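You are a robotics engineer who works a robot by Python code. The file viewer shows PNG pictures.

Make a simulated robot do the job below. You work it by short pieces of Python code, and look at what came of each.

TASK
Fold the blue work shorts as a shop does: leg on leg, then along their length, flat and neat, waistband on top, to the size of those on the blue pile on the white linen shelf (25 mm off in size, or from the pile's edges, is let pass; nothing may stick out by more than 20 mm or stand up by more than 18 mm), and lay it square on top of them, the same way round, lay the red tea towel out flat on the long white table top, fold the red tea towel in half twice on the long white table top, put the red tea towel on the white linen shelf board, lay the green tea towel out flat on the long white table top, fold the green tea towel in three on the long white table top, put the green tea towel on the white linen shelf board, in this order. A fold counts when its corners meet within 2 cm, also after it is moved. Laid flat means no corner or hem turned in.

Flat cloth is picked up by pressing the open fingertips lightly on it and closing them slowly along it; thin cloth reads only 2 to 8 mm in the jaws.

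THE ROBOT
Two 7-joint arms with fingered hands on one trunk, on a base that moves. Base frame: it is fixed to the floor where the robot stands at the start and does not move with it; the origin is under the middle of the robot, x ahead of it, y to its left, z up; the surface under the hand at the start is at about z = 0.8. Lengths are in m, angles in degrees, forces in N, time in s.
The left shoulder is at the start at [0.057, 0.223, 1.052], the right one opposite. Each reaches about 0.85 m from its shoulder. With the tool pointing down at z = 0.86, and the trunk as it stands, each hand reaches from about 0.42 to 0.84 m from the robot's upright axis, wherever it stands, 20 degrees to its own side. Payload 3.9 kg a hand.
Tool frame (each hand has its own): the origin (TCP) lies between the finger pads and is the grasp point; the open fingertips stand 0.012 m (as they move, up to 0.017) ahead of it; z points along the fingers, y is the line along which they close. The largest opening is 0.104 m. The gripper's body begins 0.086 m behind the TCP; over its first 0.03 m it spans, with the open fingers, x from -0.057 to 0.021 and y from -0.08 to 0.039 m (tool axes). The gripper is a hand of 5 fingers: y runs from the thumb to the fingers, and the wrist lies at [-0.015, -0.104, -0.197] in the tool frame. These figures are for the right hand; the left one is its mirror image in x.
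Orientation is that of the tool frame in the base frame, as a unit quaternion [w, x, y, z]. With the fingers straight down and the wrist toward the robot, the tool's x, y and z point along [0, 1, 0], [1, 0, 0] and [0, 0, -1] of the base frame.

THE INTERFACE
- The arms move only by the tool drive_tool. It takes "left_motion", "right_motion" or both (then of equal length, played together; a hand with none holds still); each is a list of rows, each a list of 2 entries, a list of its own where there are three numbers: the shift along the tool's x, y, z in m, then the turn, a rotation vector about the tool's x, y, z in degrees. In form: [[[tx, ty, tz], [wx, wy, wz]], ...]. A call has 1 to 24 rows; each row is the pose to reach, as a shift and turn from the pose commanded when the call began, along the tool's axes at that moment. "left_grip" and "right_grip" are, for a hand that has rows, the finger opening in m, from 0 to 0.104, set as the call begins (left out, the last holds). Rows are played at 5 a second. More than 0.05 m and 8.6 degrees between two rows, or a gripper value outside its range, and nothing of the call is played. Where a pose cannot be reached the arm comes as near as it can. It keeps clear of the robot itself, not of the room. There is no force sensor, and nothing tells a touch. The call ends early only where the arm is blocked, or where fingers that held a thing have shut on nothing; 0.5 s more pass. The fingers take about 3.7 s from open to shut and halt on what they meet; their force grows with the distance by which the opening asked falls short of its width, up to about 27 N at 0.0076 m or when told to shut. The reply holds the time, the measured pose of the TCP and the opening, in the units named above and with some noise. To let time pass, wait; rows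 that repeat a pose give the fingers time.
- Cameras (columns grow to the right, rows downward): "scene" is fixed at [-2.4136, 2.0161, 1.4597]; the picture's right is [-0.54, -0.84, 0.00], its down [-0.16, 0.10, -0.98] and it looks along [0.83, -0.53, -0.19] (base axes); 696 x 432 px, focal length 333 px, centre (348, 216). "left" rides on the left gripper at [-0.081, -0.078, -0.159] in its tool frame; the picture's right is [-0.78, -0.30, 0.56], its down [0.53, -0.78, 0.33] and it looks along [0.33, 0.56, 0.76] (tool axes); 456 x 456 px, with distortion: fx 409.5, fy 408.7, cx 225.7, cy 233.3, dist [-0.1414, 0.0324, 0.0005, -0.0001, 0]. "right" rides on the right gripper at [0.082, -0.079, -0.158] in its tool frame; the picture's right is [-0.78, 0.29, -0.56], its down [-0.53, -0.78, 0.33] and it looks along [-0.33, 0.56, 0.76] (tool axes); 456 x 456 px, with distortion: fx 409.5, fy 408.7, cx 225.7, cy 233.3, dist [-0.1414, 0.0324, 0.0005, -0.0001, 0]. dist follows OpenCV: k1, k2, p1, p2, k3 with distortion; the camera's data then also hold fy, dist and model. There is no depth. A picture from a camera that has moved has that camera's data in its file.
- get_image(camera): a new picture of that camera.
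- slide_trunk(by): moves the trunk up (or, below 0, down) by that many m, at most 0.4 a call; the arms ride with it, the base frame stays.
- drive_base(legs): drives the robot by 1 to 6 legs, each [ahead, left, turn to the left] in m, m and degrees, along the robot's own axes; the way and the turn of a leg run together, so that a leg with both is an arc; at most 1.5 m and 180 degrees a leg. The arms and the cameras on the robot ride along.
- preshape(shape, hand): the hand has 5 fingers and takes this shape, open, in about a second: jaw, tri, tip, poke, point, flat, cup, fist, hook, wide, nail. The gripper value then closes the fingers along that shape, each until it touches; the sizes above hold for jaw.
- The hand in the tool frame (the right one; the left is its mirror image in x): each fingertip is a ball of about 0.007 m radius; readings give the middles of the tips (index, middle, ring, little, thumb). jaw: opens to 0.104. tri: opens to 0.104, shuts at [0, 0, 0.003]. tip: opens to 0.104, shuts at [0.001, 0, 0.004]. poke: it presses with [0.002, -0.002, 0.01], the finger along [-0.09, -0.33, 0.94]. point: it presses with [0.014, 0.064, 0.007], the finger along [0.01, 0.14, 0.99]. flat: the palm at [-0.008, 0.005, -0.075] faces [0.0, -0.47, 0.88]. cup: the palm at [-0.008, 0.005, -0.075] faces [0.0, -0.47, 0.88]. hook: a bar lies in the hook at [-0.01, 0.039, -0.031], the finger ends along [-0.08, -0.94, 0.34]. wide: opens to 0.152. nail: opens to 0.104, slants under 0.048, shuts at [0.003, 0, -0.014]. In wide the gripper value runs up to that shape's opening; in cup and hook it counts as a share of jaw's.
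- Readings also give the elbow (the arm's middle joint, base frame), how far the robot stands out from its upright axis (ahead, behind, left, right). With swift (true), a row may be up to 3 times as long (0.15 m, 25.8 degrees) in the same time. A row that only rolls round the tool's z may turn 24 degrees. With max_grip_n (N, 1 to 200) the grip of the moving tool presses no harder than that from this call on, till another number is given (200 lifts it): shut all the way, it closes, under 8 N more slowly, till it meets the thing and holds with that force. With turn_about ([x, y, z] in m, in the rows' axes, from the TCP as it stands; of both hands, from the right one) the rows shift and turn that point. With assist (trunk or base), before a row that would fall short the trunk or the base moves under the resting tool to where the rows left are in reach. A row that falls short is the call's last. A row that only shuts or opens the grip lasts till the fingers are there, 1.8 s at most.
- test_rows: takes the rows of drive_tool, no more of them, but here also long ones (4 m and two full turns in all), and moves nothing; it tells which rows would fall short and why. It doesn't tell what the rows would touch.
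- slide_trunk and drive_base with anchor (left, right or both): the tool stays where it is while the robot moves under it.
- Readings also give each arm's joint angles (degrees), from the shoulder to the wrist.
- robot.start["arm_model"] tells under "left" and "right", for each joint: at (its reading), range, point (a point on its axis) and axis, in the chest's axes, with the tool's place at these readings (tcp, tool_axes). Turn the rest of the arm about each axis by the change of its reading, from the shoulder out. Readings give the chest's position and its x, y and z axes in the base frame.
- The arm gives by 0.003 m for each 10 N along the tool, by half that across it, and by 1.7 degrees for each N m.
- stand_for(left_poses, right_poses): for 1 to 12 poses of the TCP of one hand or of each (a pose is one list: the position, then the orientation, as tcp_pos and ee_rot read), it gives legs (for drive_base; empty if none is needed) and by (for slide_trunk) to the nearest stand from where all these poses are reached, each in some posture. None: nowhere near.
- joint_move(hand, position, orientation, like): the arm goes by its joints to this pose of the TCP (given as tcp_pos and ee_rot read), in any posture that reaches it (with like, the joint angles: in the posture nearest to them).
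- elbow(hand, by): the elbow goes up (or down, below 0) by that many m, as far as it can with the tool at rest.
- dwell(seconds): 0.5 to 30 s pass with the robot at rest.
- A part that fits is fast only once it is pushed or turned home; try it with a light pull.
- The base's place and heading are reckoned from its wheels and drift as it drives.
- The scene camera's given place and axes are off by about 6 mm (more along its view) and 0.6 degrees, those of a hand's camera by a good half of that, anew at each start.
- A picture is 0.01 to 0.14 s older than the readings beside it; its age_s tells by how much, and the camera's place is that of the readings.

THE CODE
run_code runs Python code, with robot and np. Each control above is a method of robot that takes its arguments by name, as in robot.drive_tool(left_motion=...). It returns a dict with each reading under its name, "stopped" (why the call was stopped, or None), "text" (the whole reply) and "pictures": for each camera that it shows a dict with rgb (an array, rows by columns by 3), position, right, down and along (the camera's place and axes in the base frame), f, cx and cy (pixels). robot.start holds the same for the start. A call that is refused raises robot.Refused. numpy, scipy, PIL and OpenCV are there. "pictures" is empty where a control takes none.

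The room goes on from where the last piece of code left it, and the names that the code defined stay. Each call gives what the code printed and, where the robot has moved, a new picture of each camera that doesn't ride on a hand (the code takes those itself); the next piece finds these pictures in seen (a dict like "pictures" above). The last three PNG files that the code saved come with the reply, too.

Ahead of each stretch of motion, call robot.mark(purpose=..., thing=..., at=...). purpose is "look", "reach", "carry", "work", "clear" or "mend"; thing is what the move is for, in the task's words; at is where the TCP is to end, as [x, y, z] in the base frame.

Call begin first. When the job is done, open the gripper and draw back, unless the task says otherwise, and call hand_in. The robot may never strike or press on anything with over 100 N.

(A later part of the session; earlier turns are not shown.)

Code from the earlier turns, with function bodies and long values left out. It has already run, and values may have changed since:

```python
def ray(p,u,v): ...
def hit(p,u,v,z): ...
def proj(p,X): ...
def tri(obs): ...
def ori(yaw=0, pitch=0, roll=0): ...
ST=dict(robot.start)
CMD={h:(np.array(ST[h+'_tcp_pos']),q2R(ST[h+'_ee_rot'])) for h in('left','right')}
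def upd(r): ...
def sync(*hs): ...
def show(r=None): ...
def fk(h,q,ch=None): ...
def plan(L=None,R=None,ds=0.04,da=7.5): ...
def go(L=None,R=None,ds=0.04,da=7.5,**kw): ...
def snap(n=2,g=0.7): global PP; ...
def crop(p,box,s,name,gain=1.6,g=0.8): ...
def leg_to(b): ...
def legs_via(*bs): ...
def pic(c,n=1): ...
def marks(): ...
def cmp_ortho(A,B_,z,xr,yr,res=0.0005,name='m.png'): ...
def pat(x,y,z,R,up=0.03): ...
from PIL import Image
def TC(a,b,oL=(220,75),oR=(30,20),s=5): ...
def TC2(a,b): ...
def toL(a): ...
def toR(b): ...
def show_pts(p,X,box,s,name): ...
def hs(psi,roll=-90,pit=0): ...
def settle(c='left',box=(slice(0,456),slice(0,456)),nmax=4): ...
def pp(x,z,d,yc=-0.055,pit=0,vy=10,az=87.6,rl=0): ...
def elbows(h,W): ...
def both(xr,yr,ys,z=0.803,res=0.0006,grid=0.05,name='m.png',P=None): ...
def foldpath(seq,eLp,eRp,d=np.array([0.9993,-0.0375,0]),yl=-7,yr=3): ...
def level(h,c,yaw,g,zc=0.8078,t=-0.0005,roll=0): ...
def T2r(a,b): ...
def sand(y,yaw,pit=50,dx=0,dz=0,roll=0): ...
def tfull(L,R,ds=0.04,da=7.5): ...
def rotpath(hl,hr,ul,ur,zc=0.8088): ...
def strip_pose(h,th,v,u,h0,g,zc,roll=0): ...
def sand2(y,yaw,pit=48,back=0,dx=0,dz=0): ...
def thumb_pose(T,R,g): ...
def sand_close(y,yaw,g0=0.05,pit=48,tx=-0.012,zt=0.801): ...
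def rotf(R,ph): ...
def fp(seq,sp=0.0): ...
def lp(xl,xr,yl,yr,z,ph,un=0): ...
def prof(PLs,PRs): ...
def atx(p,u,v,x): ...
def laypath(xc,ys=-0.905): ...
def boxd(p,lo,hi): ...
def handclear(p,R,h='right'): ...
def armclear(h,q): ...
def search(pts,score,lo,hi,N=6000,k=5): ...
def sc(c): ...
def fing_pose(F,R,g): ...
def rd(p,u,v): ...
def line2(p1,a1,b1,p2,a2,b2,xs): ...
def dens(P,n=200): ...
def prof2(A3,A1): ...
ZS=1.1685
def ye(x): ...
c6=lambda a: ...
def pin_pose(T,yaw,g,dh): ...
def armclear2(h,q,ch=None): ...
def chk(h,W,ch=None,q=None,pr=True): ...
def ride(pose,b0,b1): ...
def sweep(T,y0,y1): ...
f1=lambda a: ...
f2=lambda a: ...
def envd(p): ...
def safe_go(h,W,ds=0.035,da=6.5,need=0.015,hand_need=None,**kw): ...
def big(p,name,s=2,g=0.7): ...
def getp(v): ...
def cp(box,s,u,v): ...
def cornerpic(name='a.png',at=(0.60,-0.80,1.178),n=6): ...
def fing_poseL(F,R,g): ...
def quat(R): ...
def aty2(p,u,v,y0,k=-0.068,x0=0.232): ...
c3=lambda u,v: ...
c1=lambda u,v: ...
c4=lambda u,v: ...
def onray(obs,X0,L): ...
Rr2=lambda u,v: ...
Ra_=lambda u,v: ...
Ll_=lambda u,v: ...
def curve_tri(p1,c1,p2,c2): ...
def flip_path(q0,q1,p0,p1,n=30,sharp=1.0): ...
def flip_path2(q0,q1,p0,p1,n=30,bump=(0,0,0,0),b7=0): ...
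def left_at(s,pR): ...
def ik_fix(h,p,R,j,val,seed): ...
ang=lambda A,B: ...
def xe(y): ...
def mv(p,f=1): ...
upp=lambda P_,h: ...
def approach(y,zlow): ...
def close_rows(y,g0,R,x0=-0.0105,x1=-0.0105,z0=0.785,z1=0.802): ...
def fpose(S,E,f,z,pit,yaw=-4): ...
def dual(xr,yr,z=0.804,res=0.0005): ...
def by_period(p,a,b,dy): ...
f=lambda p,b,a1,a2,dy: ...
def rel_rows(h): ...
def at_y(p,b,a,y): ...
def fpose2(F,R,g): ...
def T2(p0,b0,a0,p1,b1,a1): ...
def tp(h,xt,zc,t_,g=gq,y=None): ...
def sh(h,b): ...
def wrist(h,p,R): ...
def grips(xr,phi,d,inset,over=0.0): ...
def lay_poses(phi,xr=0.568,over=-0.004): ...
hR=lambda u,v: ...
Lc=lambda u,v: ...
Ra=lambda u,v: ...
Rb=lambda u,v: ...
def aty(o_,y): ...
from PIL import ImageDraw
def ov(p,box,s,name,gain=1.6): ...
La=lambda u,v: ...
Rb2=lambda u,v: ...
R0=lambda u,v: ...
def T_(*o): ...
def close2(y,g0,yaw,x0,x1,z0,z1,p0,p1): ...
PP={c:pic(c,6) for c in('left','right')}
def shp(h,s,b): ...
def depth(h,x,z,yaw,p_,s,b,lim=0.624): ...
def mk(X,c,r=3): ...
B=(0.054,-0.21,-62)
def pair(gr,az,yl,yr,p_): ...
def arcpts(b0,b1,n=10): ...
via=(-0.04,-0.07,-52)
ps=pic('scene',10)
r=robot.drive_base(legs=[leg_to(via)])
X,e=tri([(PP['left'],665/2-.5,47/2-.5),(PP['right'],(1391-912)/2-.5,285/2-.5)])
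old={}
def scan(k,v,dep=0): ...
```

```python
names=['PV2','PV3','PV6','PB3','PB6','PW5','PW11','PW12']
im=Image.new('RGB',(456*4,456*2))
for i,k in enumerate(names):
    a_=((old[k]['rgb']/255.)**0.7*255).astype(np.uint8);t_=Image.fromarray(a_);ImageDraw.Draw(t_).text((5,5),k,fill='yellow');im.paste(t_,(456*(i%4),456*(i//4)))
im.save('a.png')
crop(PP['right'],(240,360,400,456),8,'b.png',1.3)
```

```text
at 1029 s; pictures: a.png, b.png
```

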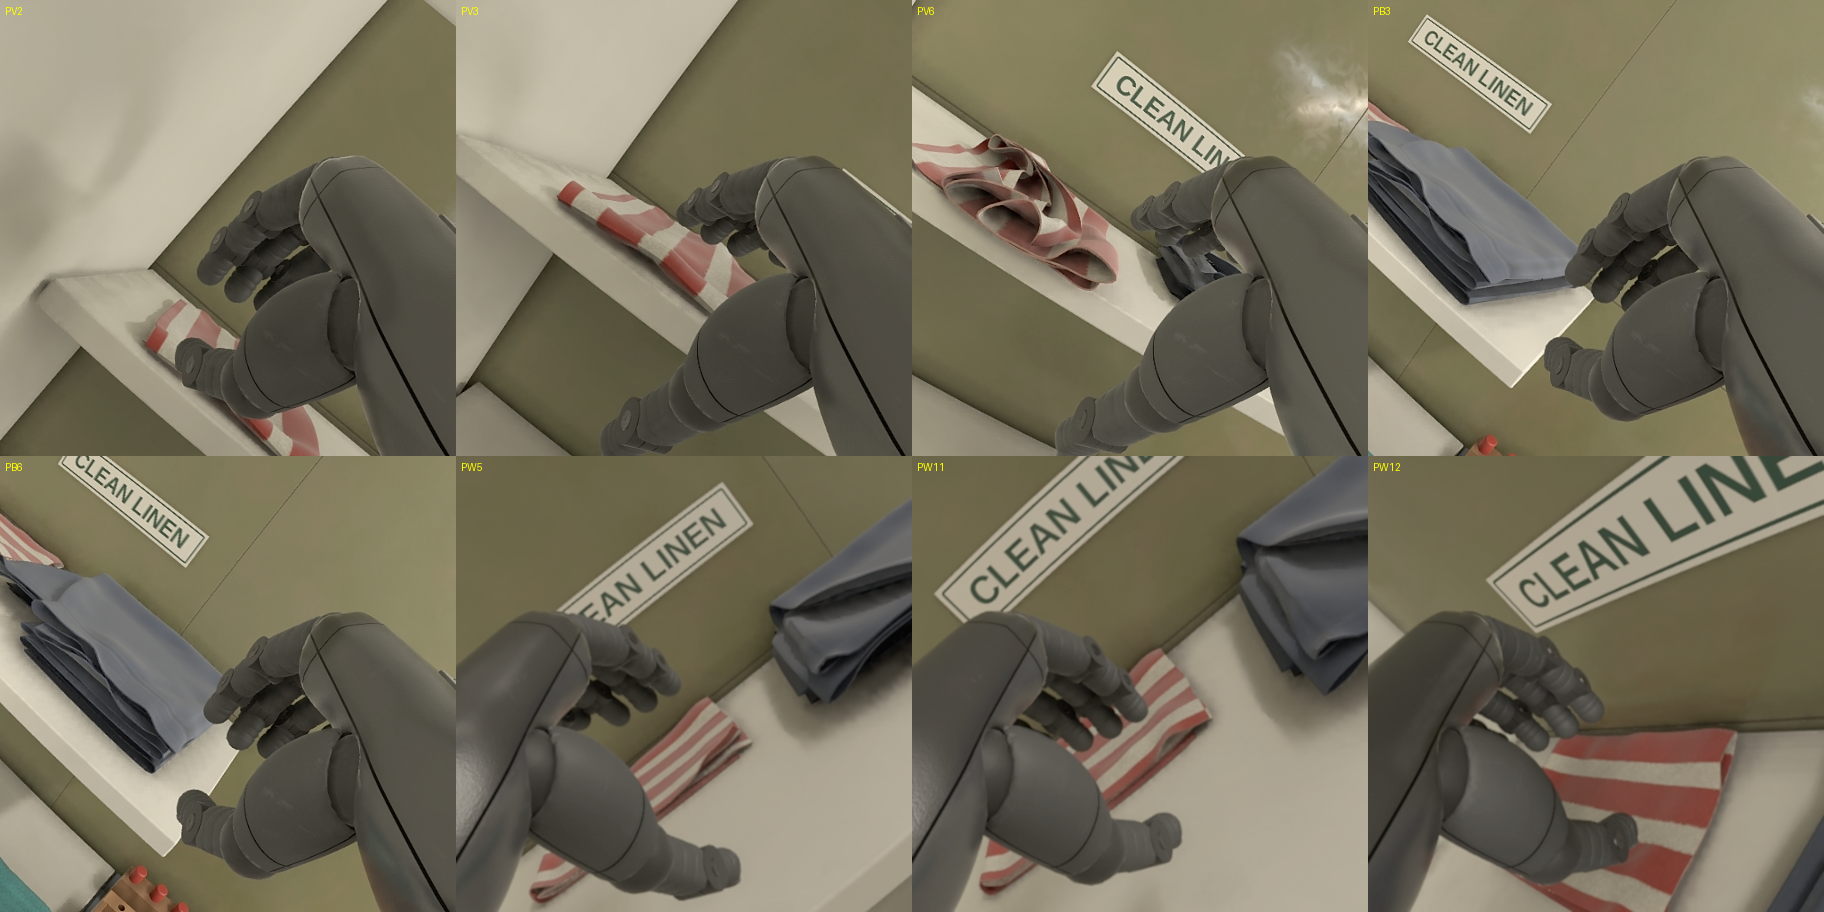

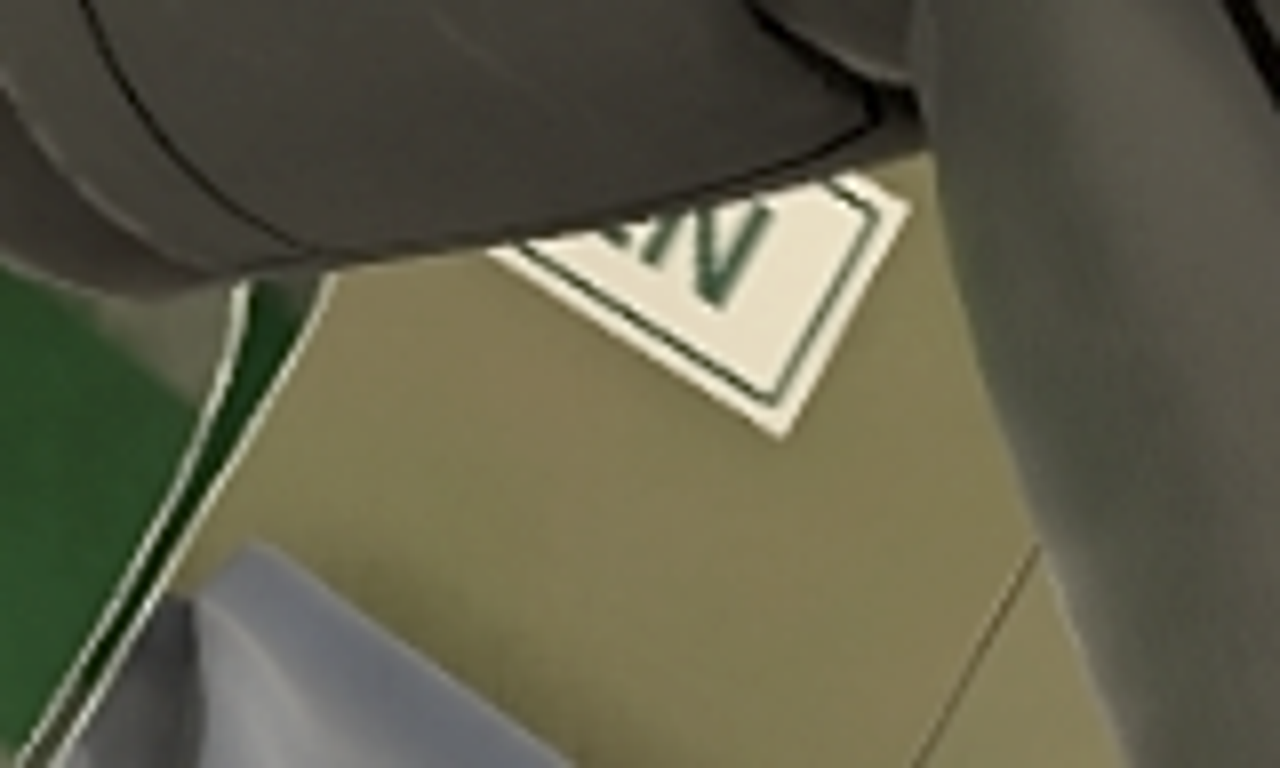

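```python
sb,e=tri([(old['PB3'],1532-1368,133),(old['PB6'],185.5,566.5-456),(old['PW5'],753-456,523.5-456)]);print('sign BR',sb.round(4),e)
stp,e=tri([(old['PB3'],1551-1368,104),(old['PB6'],208.5,537.5-456),(old['PW5'],723-456,482-456)]);print('sign TR',stp.round(4),e)
sl,e=tri([(old['PB3'],1427-1368,15),(old['PV6'],1117-912,52),(old['PW11'],935-912,593-456),(old['PW12'],1487-1368,580-456)]);print('sign TL',sl.round(4),e)
for k,u,v in(('PV2',152,269),('PV2',388,0),('PV3',608-456,177),('PV3',737-456,0)):
    p=old[k];r_=ray(p,u,v);o=np.array(p['position']);print(k,[(o+r_*(y-o[1])/r_[1]).round(3) for y in(-0.97,-0.99)])
X,e=tri([(old['PV2'],152,269),(old['PV3'],608-456,177)]);print(X,e)
p=PP['right'];o=np.array(p['position'])
for nm,Xo,(u,v) in(('BR',sb,(240+781/8-.5,360+440/8-.5)),('TR',stp,(240+909/8-.5,360+205/8-.5))):
    r_=ray(p,u,v);print(nm,'now',(o+r_*(Xo[1]-o[1])/r_[1]).round(4),'old',Xo.round(4))
```

```text
sign BR [ 0.4111 -0.9715  1.3098] [0.0018, 0.0013, 0.0007]
sign TR [ 0.4113 -0.9692  1.3685] [0.0007, 0.0015, 0.0013]
sign TL [ 0.7099 -0.9653  1.3678] [0.0095, 0.0033, 0.0082, 0.0045]
PV2 [array([ 0.954, -0.97 ,  1.169]), array([ 0.955, -0.99 ,  1.167])]
PV2 [array([ 0.956, -0.97 ,  1.721]), array([ 0.957, -0.99 ,  1.737])]
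PV3 [array([ 0.956, -0.97 ,  1.17 ]), array([ 0.96 , -0.99 ,  1.168])]
PV3 [array([ 0.956, -0.97 ,  1.466]), array([ 0.961, -0.99 ,  1.475])]
[ 0.95275782 -0.95749184  1.17102284] [0.0, 0.0]
BR now [ 0.3925 -0.9715  1.3039] old [ 0.4111 -0.9715  1.3098]
TR now [ 0.3922 -0.9692  1.3653] old [ 0.4113 -0.9692  1.3685]
at 1029 s; pictures: none, as the robot has not moved
```

```python
def edgepts(p,a,b,n=12,w=5):
    g=p['rgb'].astype(float)[...,2];a=np.array(a,float);b=np.array(b,float);t=(b-a)/np.linalg.norm(b-a);nn=np.array([-t[1],t[0]]);out=[]
    from scipy.ndimage import map_coordinates
    for f in np.linspace(0,1,n):
        c=a+(b-a)*f;s_=np.arange(-w,w+.01,0.25);pts_=c+s_[:,None]*nn
        pr=map_coordinates(g,[pts_[:,1],pts_[:,0]],order=1);gr=np.abs(np.gradient(pr));gr=np.maximum(gr-0.4*gr.max(),0)
        out.append(c+nn*(s_*gr).sum()/gr.sum())
    return np.array(out)
e_old=edgepts(old['PV2'],(429,5),(451,23),5)
p=old['PV2'];o=np.array(p['position'])
for u,v in e_old:
    r_=ray(p,u,v);print([(o+r_*(y-o[1])/r_[1]).round(3) for y in(-0.965,-0.975)])
p=PP['right'];o=np.array(p['position'])
E=np.r_[edgepts(p,(250,145),(308,162),5),edgepts(p,(422,195),(452,204),4)]
for zt in(1.755,1.765,1.775):
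    Q=np.array([o+ray(p,u,v)*(zt-o[2])/ray(p,u,v)[2] for u,v in E]);k=np.polyfit(Q[:,0],Q[:,1],1);print(zt,'slope deg',np.degrees(np.arctan(k[0])).round(2),'y@0.7',np.polyval(k,0.7).round(4),Q[0].round(3),Q[-1].round(3))
# old wall direction from the board's front edge in PV3, PV6, PB3, PB6
for k,a_,b_ in(('PV3',(15,165),(220,320)),('PV6',(8,215),(225,355)),('PB3',(8,275),(135,378)),('PB6',(8,262),(155,392))):
    p=old[k];o=np.array(p['position']);E2=edgepts(p,a_,b_,8,6)
    Q=np.array([o+ray(p,u,v)*(1.139-o[2])/ray(p,u,v)[2] for u,v in E2]);kk=np.polyfit(Q[:,0],Q[:,1],1);print(k,np.degrees(np.arctan(kk[0])).round(2),Q[0].round(3),Q[-1].round(3))
```

```text
[array([ 0.902, -0.965,  1.761]), array([ 0.902, -0.975,  1.77 ])]
[array([ 0.891, -0.965,  1.761]), array([ 0.89 , -0.975,  1.77 ])]
[array([ 0.879, -0.965,  1.762]), array([ 0.879, -0.975,  1.771])]
[array([ 0.868, -0.965,  1.762]), array([ 0.867, -0.975,  1.772])]
[array([ 0.857, -0.965,  1.763]), array([ 0.856, -0.975,  1.772])]
1.755 slope deg -3.09 y@0.7 -0.9471 [ 0.871 -0.957  1.755] [ 0.373 -0.928  1.755]
1.765 slope deg -3.09 y@0.7 -0.9665 [ 0.886 -0.978  1.765] [ 0.374 -0.948  1.765]
1.775 slope deg -3.09 y@0.7 -0.986 [ 0.9   -0.998  1.775] [ 0.376 -0.967  1.775]
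PV3 -0.19 [ 0.995 -0.721  1.139] [ 0.796 -0.717  1.139]
PV6 -3.47 [ 0.756 -0.66   1.139] [ 0.577 -0.649  1.139]
PB3 -3.21 [ 0.337 -0.632  1.139] [ 0.189 -0.624  1.139]
PB6 -3.3 [ 0.363 -0.63   1.139] [ 0.187 -0.62   1.139]
at 1029 s; pictures: none, as the robot has not moved
```

```python
PPv=PP;B=(0.046,-0.21,-62.5)
lg_=leg_to(B);print(lg_)
r=robot.drive_base(legs=[lg_]);upd(r);sync('left','right');show();print(r['text'][:300])
snap(4)
```

```text
[0.16944093830509818, -0.009811887245664548, -10.899999999999999]
t 1031.5 stop None base [0.0428, -0.207, -62.3] chest [0.0399, -0.1982, 1.1527] trunk [-0.268, 0.124]
  left [ 0.6484 -0.5629  1.3583] err [0. 0. 0.] 0.0 gap 0.0 q [95.9, 65.7, -54.1, 103.0, 32.4, -47.7, 49.3]
  right [ 0.4146 -0.5501  1.3586] err [0. 0. 0.] 0.0 gap 0.0 q [108.7, -6.1, -65.5, 97.1, 6.6, -92.3, 69.2]
clock: 1031.5
left_tcp_pos: [0.6484, -0.5629, 1.3583]
left_ee_rot: [0.509, 0.818, 0.226, 0.142]
left_finger_gap: 0.0
left_shape: jaw
left_fingertips: [[-0.0074, 0.0032, 0.0043], [0.0128, 0.001, 0.0044], [0.0283, -0.0003, 0.0008], [0.0422, 0.002, -0.0137], [0.0006, -0.0085, 0.0029]]
left_joint angles
at 1034 s; pictures: scene, h.png
```

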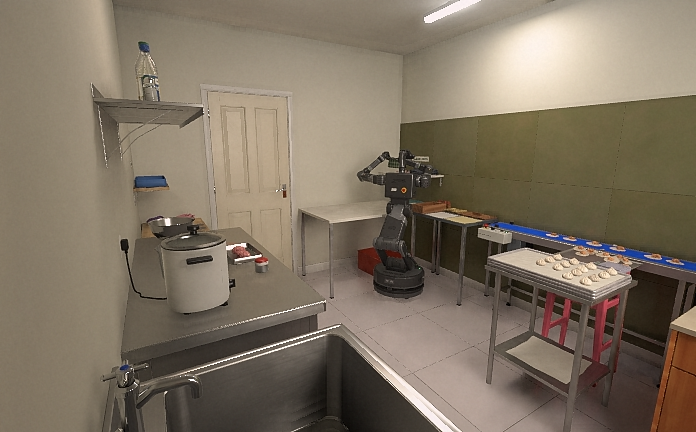

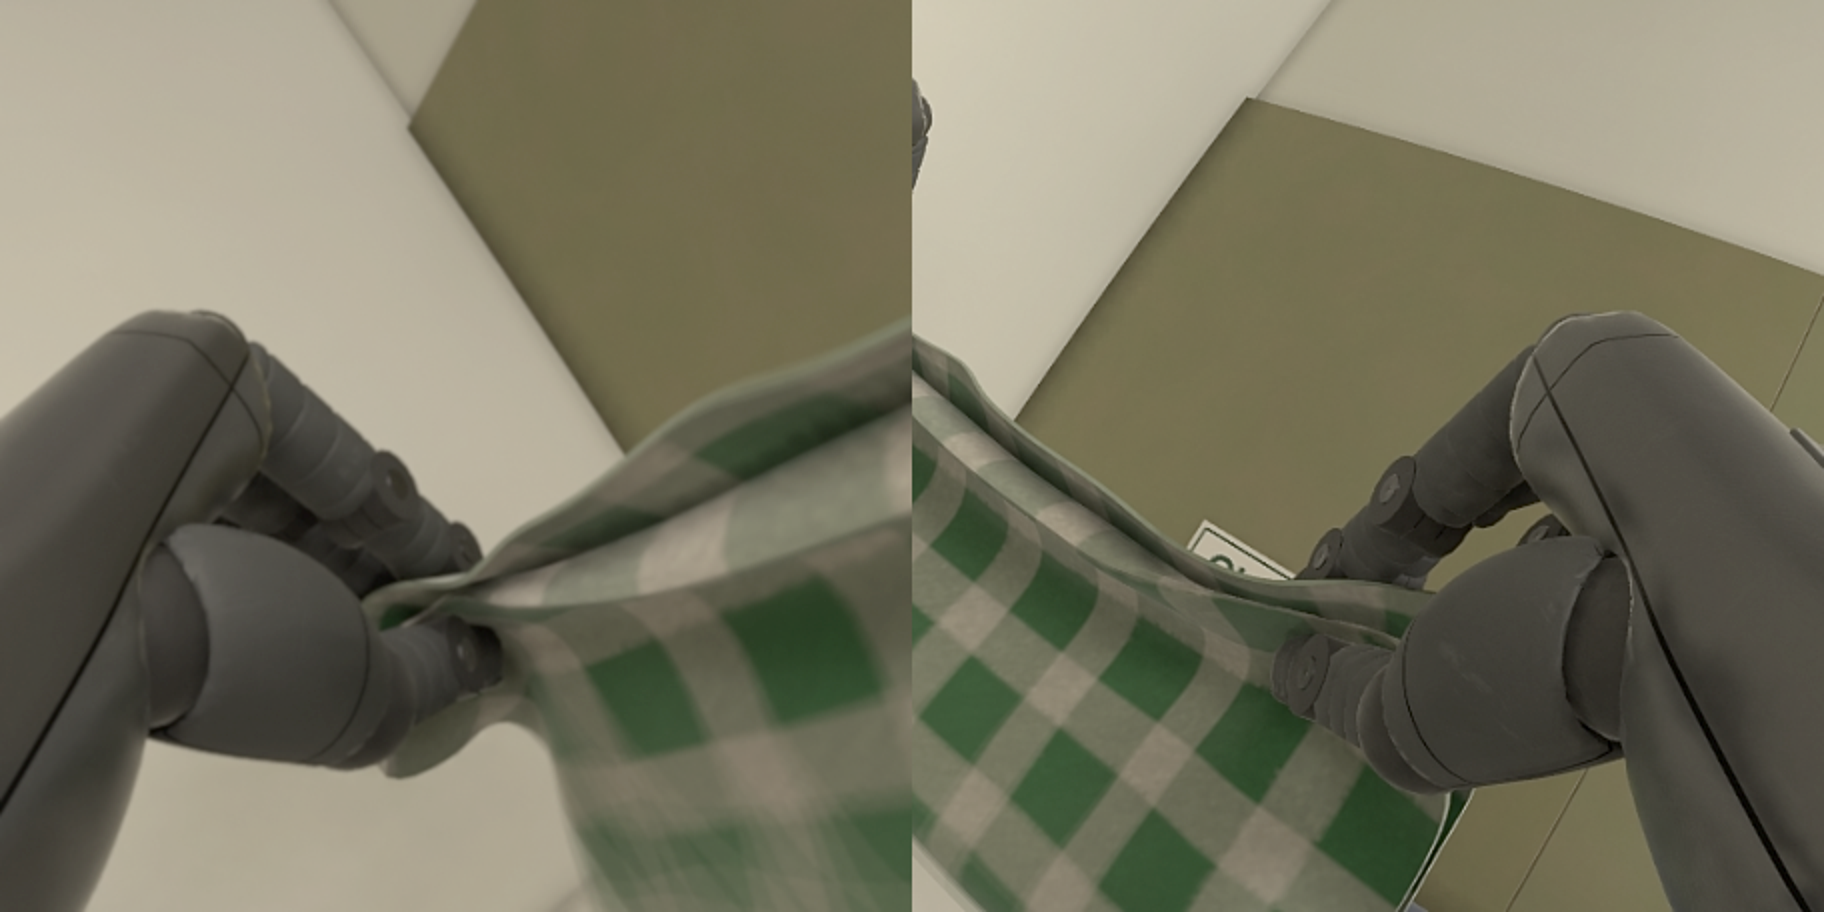

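```python
H=lambda c,u,v,P_=None:((P_ or PP)[c],(u-(912 if c=='right' else 0))/2-.5,v/2-.5)
cn,e=tri([H('left',665,47,PPv),H('right',1391,285,PPv),H('left',408,127),H('right',1247,98)]);print(cn.round(4),e)
print(tri([H('left',408,127),H('right',1247,98)]))
print(tri([H('left',665,47,PPv),H('left',408,127)]),tri([H('right',1391,285,PPv),H('right',1247,98)]))
p=PP['right'];o=np.array(p['position'])
E=edgepts(p,(180,52),(450,135),12)
for zt in(1.755,1.765,1.775):
    Q=np.array([o+ray(p,u,v)*(zt-o[2])/ray(p,u,v)[2] for u,v in E]);k=np.polyfit(Q[:,0],Q[:,1],1);print(zt,'slope deg',np.degrees(np.arctan(k[0])).round(2),'y@0.7',np.polyval(k,0.7).round(4),Q[0].round(3),Q[-1].round(3))
r_=ray(*H('right',1205,520));print('sign TL',[(o+r_*(y-o[1])/r_[1]).round(3) for y in(-0.96,-0.97,-0.98)])
r_=ray(*H('right',1545,840));print('seam',[(o+r_*(y-o[1])/r_[1]).round(3) for y in(-0.95,-0.97)])
r_=ray(*H('right',1622,897,PPv));o2=np.array(PPv['right']['position']);print('seam',[(o2+r_*(y-o2[1])/r_[1]).round(3) for y in(-0.95,-0.97)])
for k,u,v in(('PW11',935-912,593-456),('PW12',1487-1368,580-456),('PB3',1427-1368,15),('PV6',1117-912,52)):
    p_=old[k];o_=np.array(p_['position']);r_=ray(p_,u,v);print(k,[(o_+r_*(y-o_[1])/r_[1]).round(3) for y in(-0.965,-0.985)])
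print(tri([(old['PW11'],935-912,593-456),(old['PW12'],1487-1368,580-456)]))
for k,u,v,z in(('PW11',1161-912,649-456,1.175),('PW11',1212-912,716-456,1.175),('PW11',985-912,892-456,1.172),('PW5',709-456,699-456,1.175),('PW5',751-456,742-456,1.175),('PW5',535-456,900-456,1.172),('PW5',835-456,912-456,ZS),('PW5',911-456,855-456,ZS),('PW11',1328-912,693-456,1.175),('PW11',1242-912,585-456,1.175)):
    print(k,hit(old[k],u,v,z).round(4))
```

```text
[ 0.9346 -0.9944  1.7713] [0.0002, 0.0007, 0.0007, 0.0005]
(array([ 0.94071035, -1.0008918 ,  1.77624134]), [0.0002, 0.0002])
(array([ 0.93384614, -0.99260693,  1.77014177]), [0.0002, 0.0002]) (array([ 0.93003743, -0.98950078,  1.76861902]), [0.0, 0.0])
1.755 slope deg -3.39 y@0.7 -0.9545 [ 0.875 -0.965  1.755] [ 0.347 -0.934  1.755]
1.765 slope deg -3.39 y@0.7 -0.9688 [ 0.888 -0.98   1.765] [ 0.347 -0.948  1.765]
1.775 slope deg -3.39 y@0.7 -0.9832 [ 0.901 -0.995  1.775] [ 0.347 -0.963  1.775]
sign TL [array([ 0.679, -0.96 ,  1.367]), array([ 0.684, -0.97 ,  1.367]), array([ 0.69 , -0.98 ,  1.367])]
seam [array([ 0.334, -0.95 ,  1.3  ]), array([ 0.333, -0.97 ,  1.298])]
seam [array([ 0.337, -0.95 ,  1.272]), array([ 0.338, -0.97 ,  1.27 ])]
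PW11 [array([ 0.718, -0.965,  1.369]), array([ 0.724, -0.985,  1.371])]
PW12 [array([ 0.718, -0.965,  1.368]), array([ 0.749, -0.985,  1.366])]
PB3 [array([ 0.698, -0.965,  1.368]), array([ 0.713, -0.985,  1.369])]
PV6 [array([ 0.707, -0.965,  1.366]), array([ 0.707, -0.985,  1.37 ])]
(array([ 0.71838282, -0.96533557,  1.36819524]), [0.0005, 0.0005])
PW11 [ 0.5924 -0.9639  1.175 ]
PW11 [ 0.5978 -0.7972  1.175 ]
PW11 [ 0.8312 -0.8133  1.172 ]
PW5 [ 0.5866 -0.9689  1.175 ]
PW5 [ 0.596  -0.7837  1.175 ]
PW5 [ 0.8296 -0.817   1.172 ]
PW5 [ 0.627  -0.6127  1.1685]
PW5 [ 0.5901 -0.6092  1.1685]
PW11 [ 0.5406 -0.7369  1.175 ]
PW11 [ 0.4868 -0.9503  1.175 ]
at 1034 s; pictures: none, as the robot has not moved
```

```python
def ye(x): return -0.626-0.058*(x-0.6)
def envd(p):
    return min(boxd(p,(0.145,-1.1,1.135),(1.0,ye(p[0]),ZS)),boxd(p,(0.17,-1.0,1.16),(0.43,-0.645,1.229)),boxd(p,(0.17,-1.0,1.16),(0.52,-0.715,1.225)),0.934+0.058*(p[1]+0.993)-p[0],p[1]+0.974+0.058*(p[0]-0.6))
S_={h:fk(h,ST[h+'_joint angles'])[2][1] for h in('left','right')};print(S_,ST['right_elbow'])
def depth2(h,x,z,yaw,p_,lim=0.624):
    R_=ori(yaw,p_,0);ok=[y for y in np.arange(-0.55,-0.85,-0.001) if np.linalg.norm(wrist(h,np.array([x,y,z]),R_)-S_[h])<=lim]
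    return round(float(ok[-1]),3) if ok else 0
for p_ in(60,66,72,80):
    print(p_,[(yw,depth2('left',0.805,1.285,yw,p_)) for yw in(-58,-53,-48,-43)],[(yw,depth2('right',0.57,1.285,yw,p_)) for yw in(-48,-43,-38,-33)])
J=fk('right',ST['right_joint angles'])[2];print(np.linalg.norm(J[3]-J[1]),np.linalg.norm(J[5]-J[3]))
for yy in(-0.72,-0.73,-0.74,-0.75,-0.76):
    w=pair([0.57,yy,1.29],0,-51,-39,70);w0=pair([0.57,-0.63,1.34],-2,-55,-44,66)
    print(yy,tfull([w0[0],w[0]],None)[:170],'|',tfull(None,[w0[1],w[1]])[:170])
```

```text
{'left': array([ 0.25517424, -0.12873508,  1.1504091 ]), 'right': array([-0.13980034, -0.33608738,  1.15132793])} [0.048, -0.586, 1.245]
60 [(-58, -0.739), (-53, -0.746), (-48, -0.75), (-43, -0.75)] [(-48, -0.75), (-43, -0.761), (-38, -0.766), (-33, -0.767)]
66 [(-58, -0.746), (-53, -0.753), (-48, -0.756), (-43, -0.757)] [(-48, -0.761), (-43, -0.771), (-38, -0.776), (-33, -0.775)]
72 [(-58, -0.748), (-53, -0.755), (-48, -0.758), (-43, -0.758)] [(-48, -0.764), (-43, -0.774), (-38, -0.778), (-33, -0.778)]
80 [(-58, -0.743), (-53, -0.75), (-48, -0.753), (-43, -0.754)] [(-48, -0.757), (-43, -0.767), (-38, -0.771), (-33, -0.771)]
0.32825922232327526 0.30307733188257496
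-0.72 every row is in reach | every row is in reach
-0.73 every row is in reach | every row is in reach
-0.74 every row is in reach | every row is in reach
-0.75 every row is in reach | every row is in reach
-0.76 every row is in reach | every row is in reach
at 1034 s; pictures: scene
```

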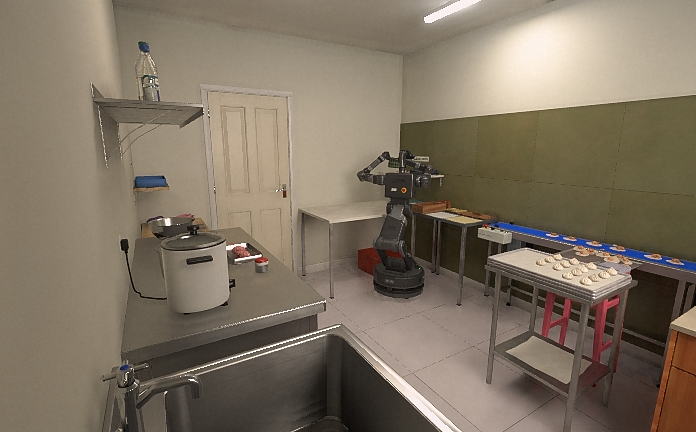

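```python
W=[pair([0.51,-0.59,1.355],-2.5,-56,-46,65),pair([0.574,-0.665,1.335],-2,-53,-44,67),pair([0.574,-0.735,1.305],-1.5,-51,-43,68)]
Lw=[w[0] for w in W];Rw=[w[1] for w in W]
P_=plan(Lw,Rw,0.02,5)
for h in('left','right'): print(chk(h,P_[h][1::2]+[P_[h][-1]])[0])
print(tfull(Lw,Rw))
```

```text
[ 0.681 -0.575  1.357] [ 95.  64. -55.  96.  32. -43.  47.] 0.0 elbow [ 0.583 -0.135  1.166] arm 0.244 hand 0.164
[ 0.713 -0.588  1.356] [ 95.  62. -56.  89.  32. -38.  44.] 0.0 elbow [ 0.583 -0.147  1.166] arm 0.231 hand 0.16
[ 0.745 -0.6    1.355] [ 96.  59. -57.  80.  32. -34.  41.] 0.0 elbow [ 0.581 -0.164  1.169] arm 0.22 hand 0.156
[ 0.766 -0.625  1.348] [ 96.  54. -57.  72.  30. -29.  41.] 0.0 elbow [ 0.577 -0.192  1.17 ] arm 0.196 hand 0.142
[ 0.788 -0.649  1.342] [ 96.  49. -58.  63.  28. -25.  40.] 0.0 elbow [ 0.57  -0.22   1.171] arm 0.166 hand 0.12
[ 0.809 -0.673  1.335] [ 98.  44. -59.  51.  27. -19.  38.] 0.0 elbow [ 0.56  -0.246  1.18 ] arm 0.15 hand 0.098
[ 0.809 -0.707  1.32 ] [ 96.  37. -55.  43.  19. -15.  40.] 0.0 elbow [ 0.544 -0.283  1.174] arm 0.11 hand 0.096
[ 0.809 -0.741  1.305] [ 97.  27. -49.  29.   9.  -9.  41.] 0.0 elbow [ 0.513 -0.329  1.182] arm 0.076 hand 0.079
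[ 0.809 -0.741  1.305] [ 97.  27. -49.  29.   9.  -9.  41.] 0.0 elbow [ 0.513 -0.329  1.182] arm 0.076 hand 0.079
0.0757545567308241
[ 0.446 -0.563  1.357] [108.  -8. -67.  90.   5. -86.  70.] 0.0 elbow [ 0.061 -0.58   1.24 ] arm 0.052 hand 0.125
[ 0.478 -0.577  1.356] [108. -11. -68.  82.   4. -79.  71.] 0.0 elbow [ 0.074 -0.569  1.239] arm 0.043 hand 0.122
[ 0.51  -0.59   1.355] [108. -14. -69.  73.   2. -72.  72.] 0.0 elbow [ 0.087 -0.558  1.238] arm 0.038 hand 0.128
[ 0.531 -0.615  1.348] [107. -15. -70.  65.   0. -64.  74.] 0.0 elbow [ 0.091 -0.555  1.231] arm 0.033 hand 0.119
[ 0.553 -0.64   1.342] [106. -18. -71.  57.  -1. -57.  76.] 0.0 elbow [ 0.104 -0.543  1.225] arm 0.028 hand 0.108
[ 0.574 -0.665  1.335] [107. -21. -73.  45.  -3. -48.  79.] 0.0 elbow [ 0.115 -0.529  1.227] arm 0.036 hand 0.088
[ 0.574 -0.7    1.32 ] [105. -20. -74.  41.  -6. -42.  82.] 0.0 elbow [ 0.112 -0.536  1.217] arm 0.025 hand 0.057
[ 0.574 -0.735  1.305] [103. -20. -75.  34. -10. -35.  86.] 0.0 elbow [ 0.113 -0.538  1.207] arm 0.009 hand 0.018
[ 0.574 -0.735  1.305] [103. -20. -75.  34. -10. -35.  86.] 0.0 elbow [ 0.113 -0.538  1.207] arm 0.009 hand 0.018
0.009013012695961747
every row is in reach
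at 1034 s; pictures: scene
```

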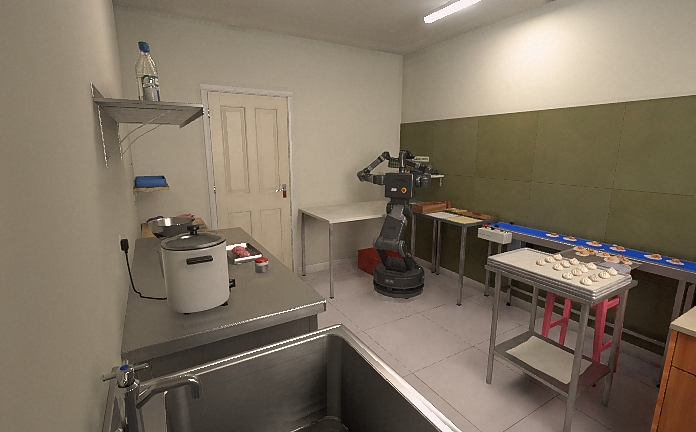

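```python
robot.mark(purpose='carry',thing='green tea towel',at=Lw[-1][0].tolist())
go(Lw[:2],Rw[:2],0.02,5,quiet=True);print(ST['right_elbow'],ST['right_joint angles'],armclear2('right',ST['right_joint angles']))
if armclear2('right',ST['right_joint angles'])>0.02 and not ST['stopped']:
    go(Lw[2:],Rw[2:],0.014,5);print(ST['right_elbow'],armclear2('right',ST['right_joint angles']))
import time;time.sleep(1.0)
snap(4)
ps=pic('scene',8);crop(ps,(370,140,460,200),16,'a.png',1.3)
```

```text
[0.101, -0.525, 1.262] [114.6, -19.4, -88.8, 45.8, 8.4, -48.0, 89.8] 0.06424096343923057
t 1040.5 stop None base [0.0428, -0.207, -62.3] chest [0.04, -0.1985, 1.1528] trunk [-0.268, 0.124]
  left [ 0.8085 -0.7401  1.3068] err [-0.0007  0.0011  0.0018] 0.1 gap 0.0 q [95.8, 28.1, -47.2, 31.4, 9.6, -10.4, 39.3]
  right [ 0.5726 -0.7347  1.306 ] err [-0.0014  0.0003  0.001 ] 0.3 gap 0.0 q [108.8, -18.6, -89.6, 36.0, -1.0, -36.3, 95.6]
[0.103, -0.538, 1.233] 0.01623822574285251
at 1041 s; pictures: scene, h.png, a.png
```

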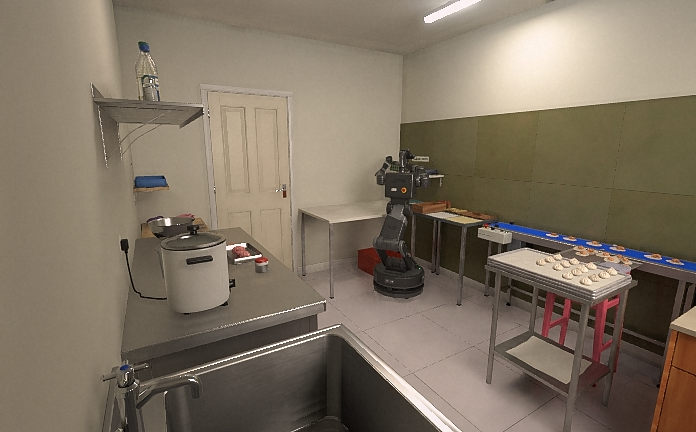

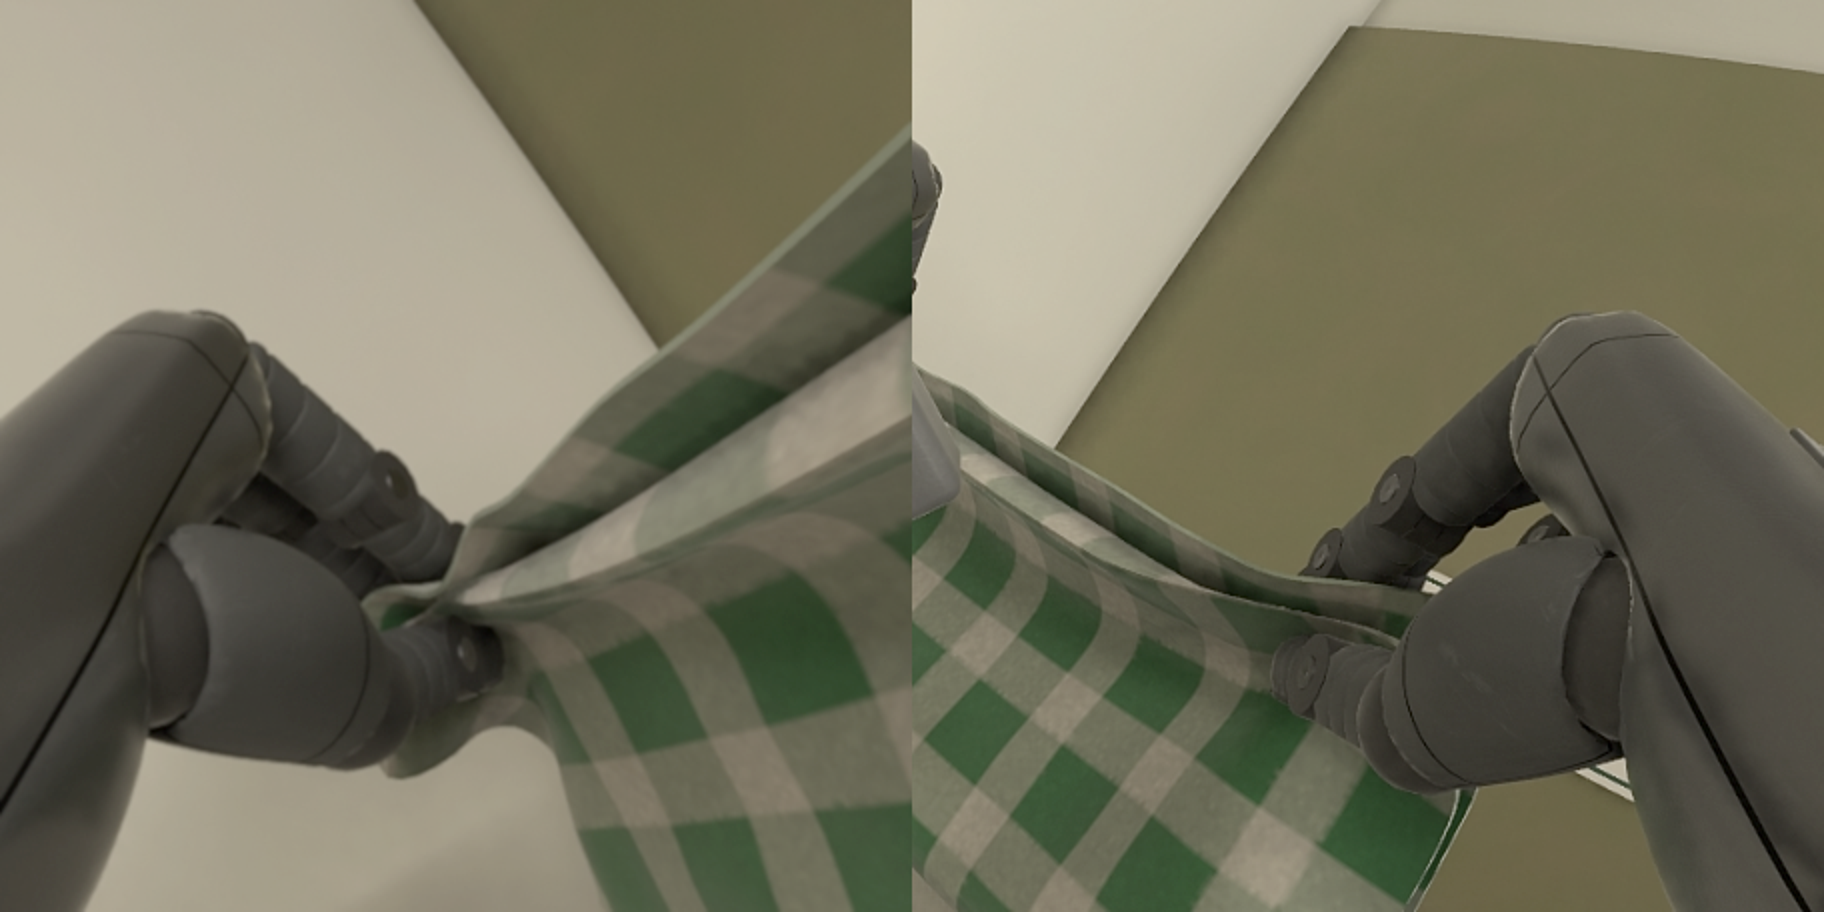

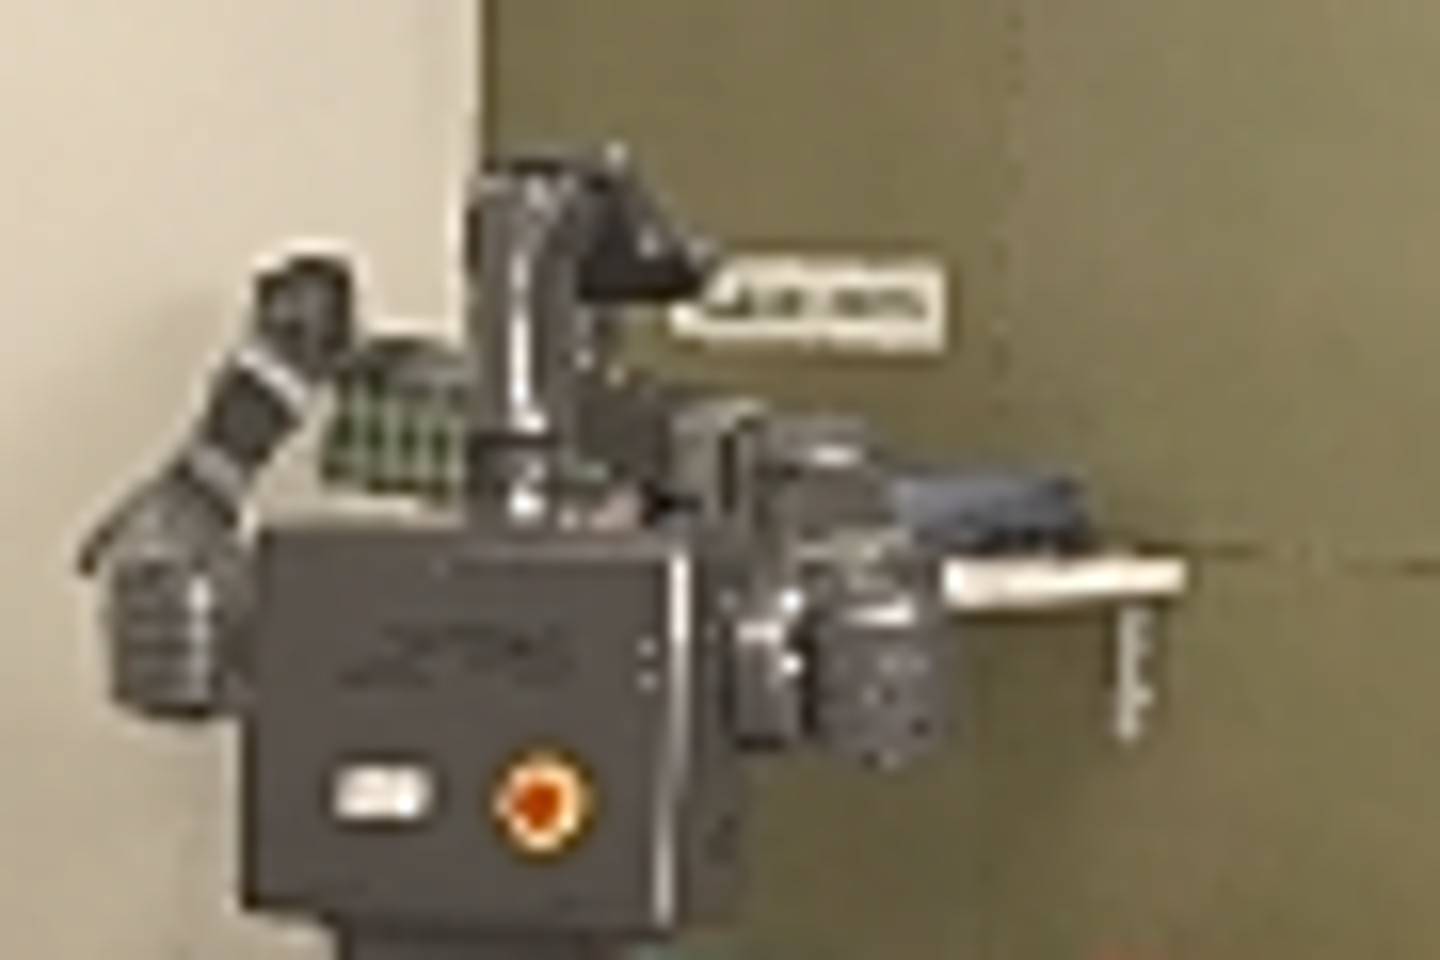

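```python
PP={c:pic(c,6) for c in('left','right')}
crop(PP['right'],(0,250,300,456),6,'b.png',1.5)
crop(PP['left'],(220,220,456,456),6,'a.png',1.5)
print(PP['right']['position'],PP['left']['position'])
```

```text
[ 0.49719032 -0.55815164  1.29389524] [ 0.63473604 -0.65584083  1.29043707]
at 1041 s; pictures: b.png, a.png
```

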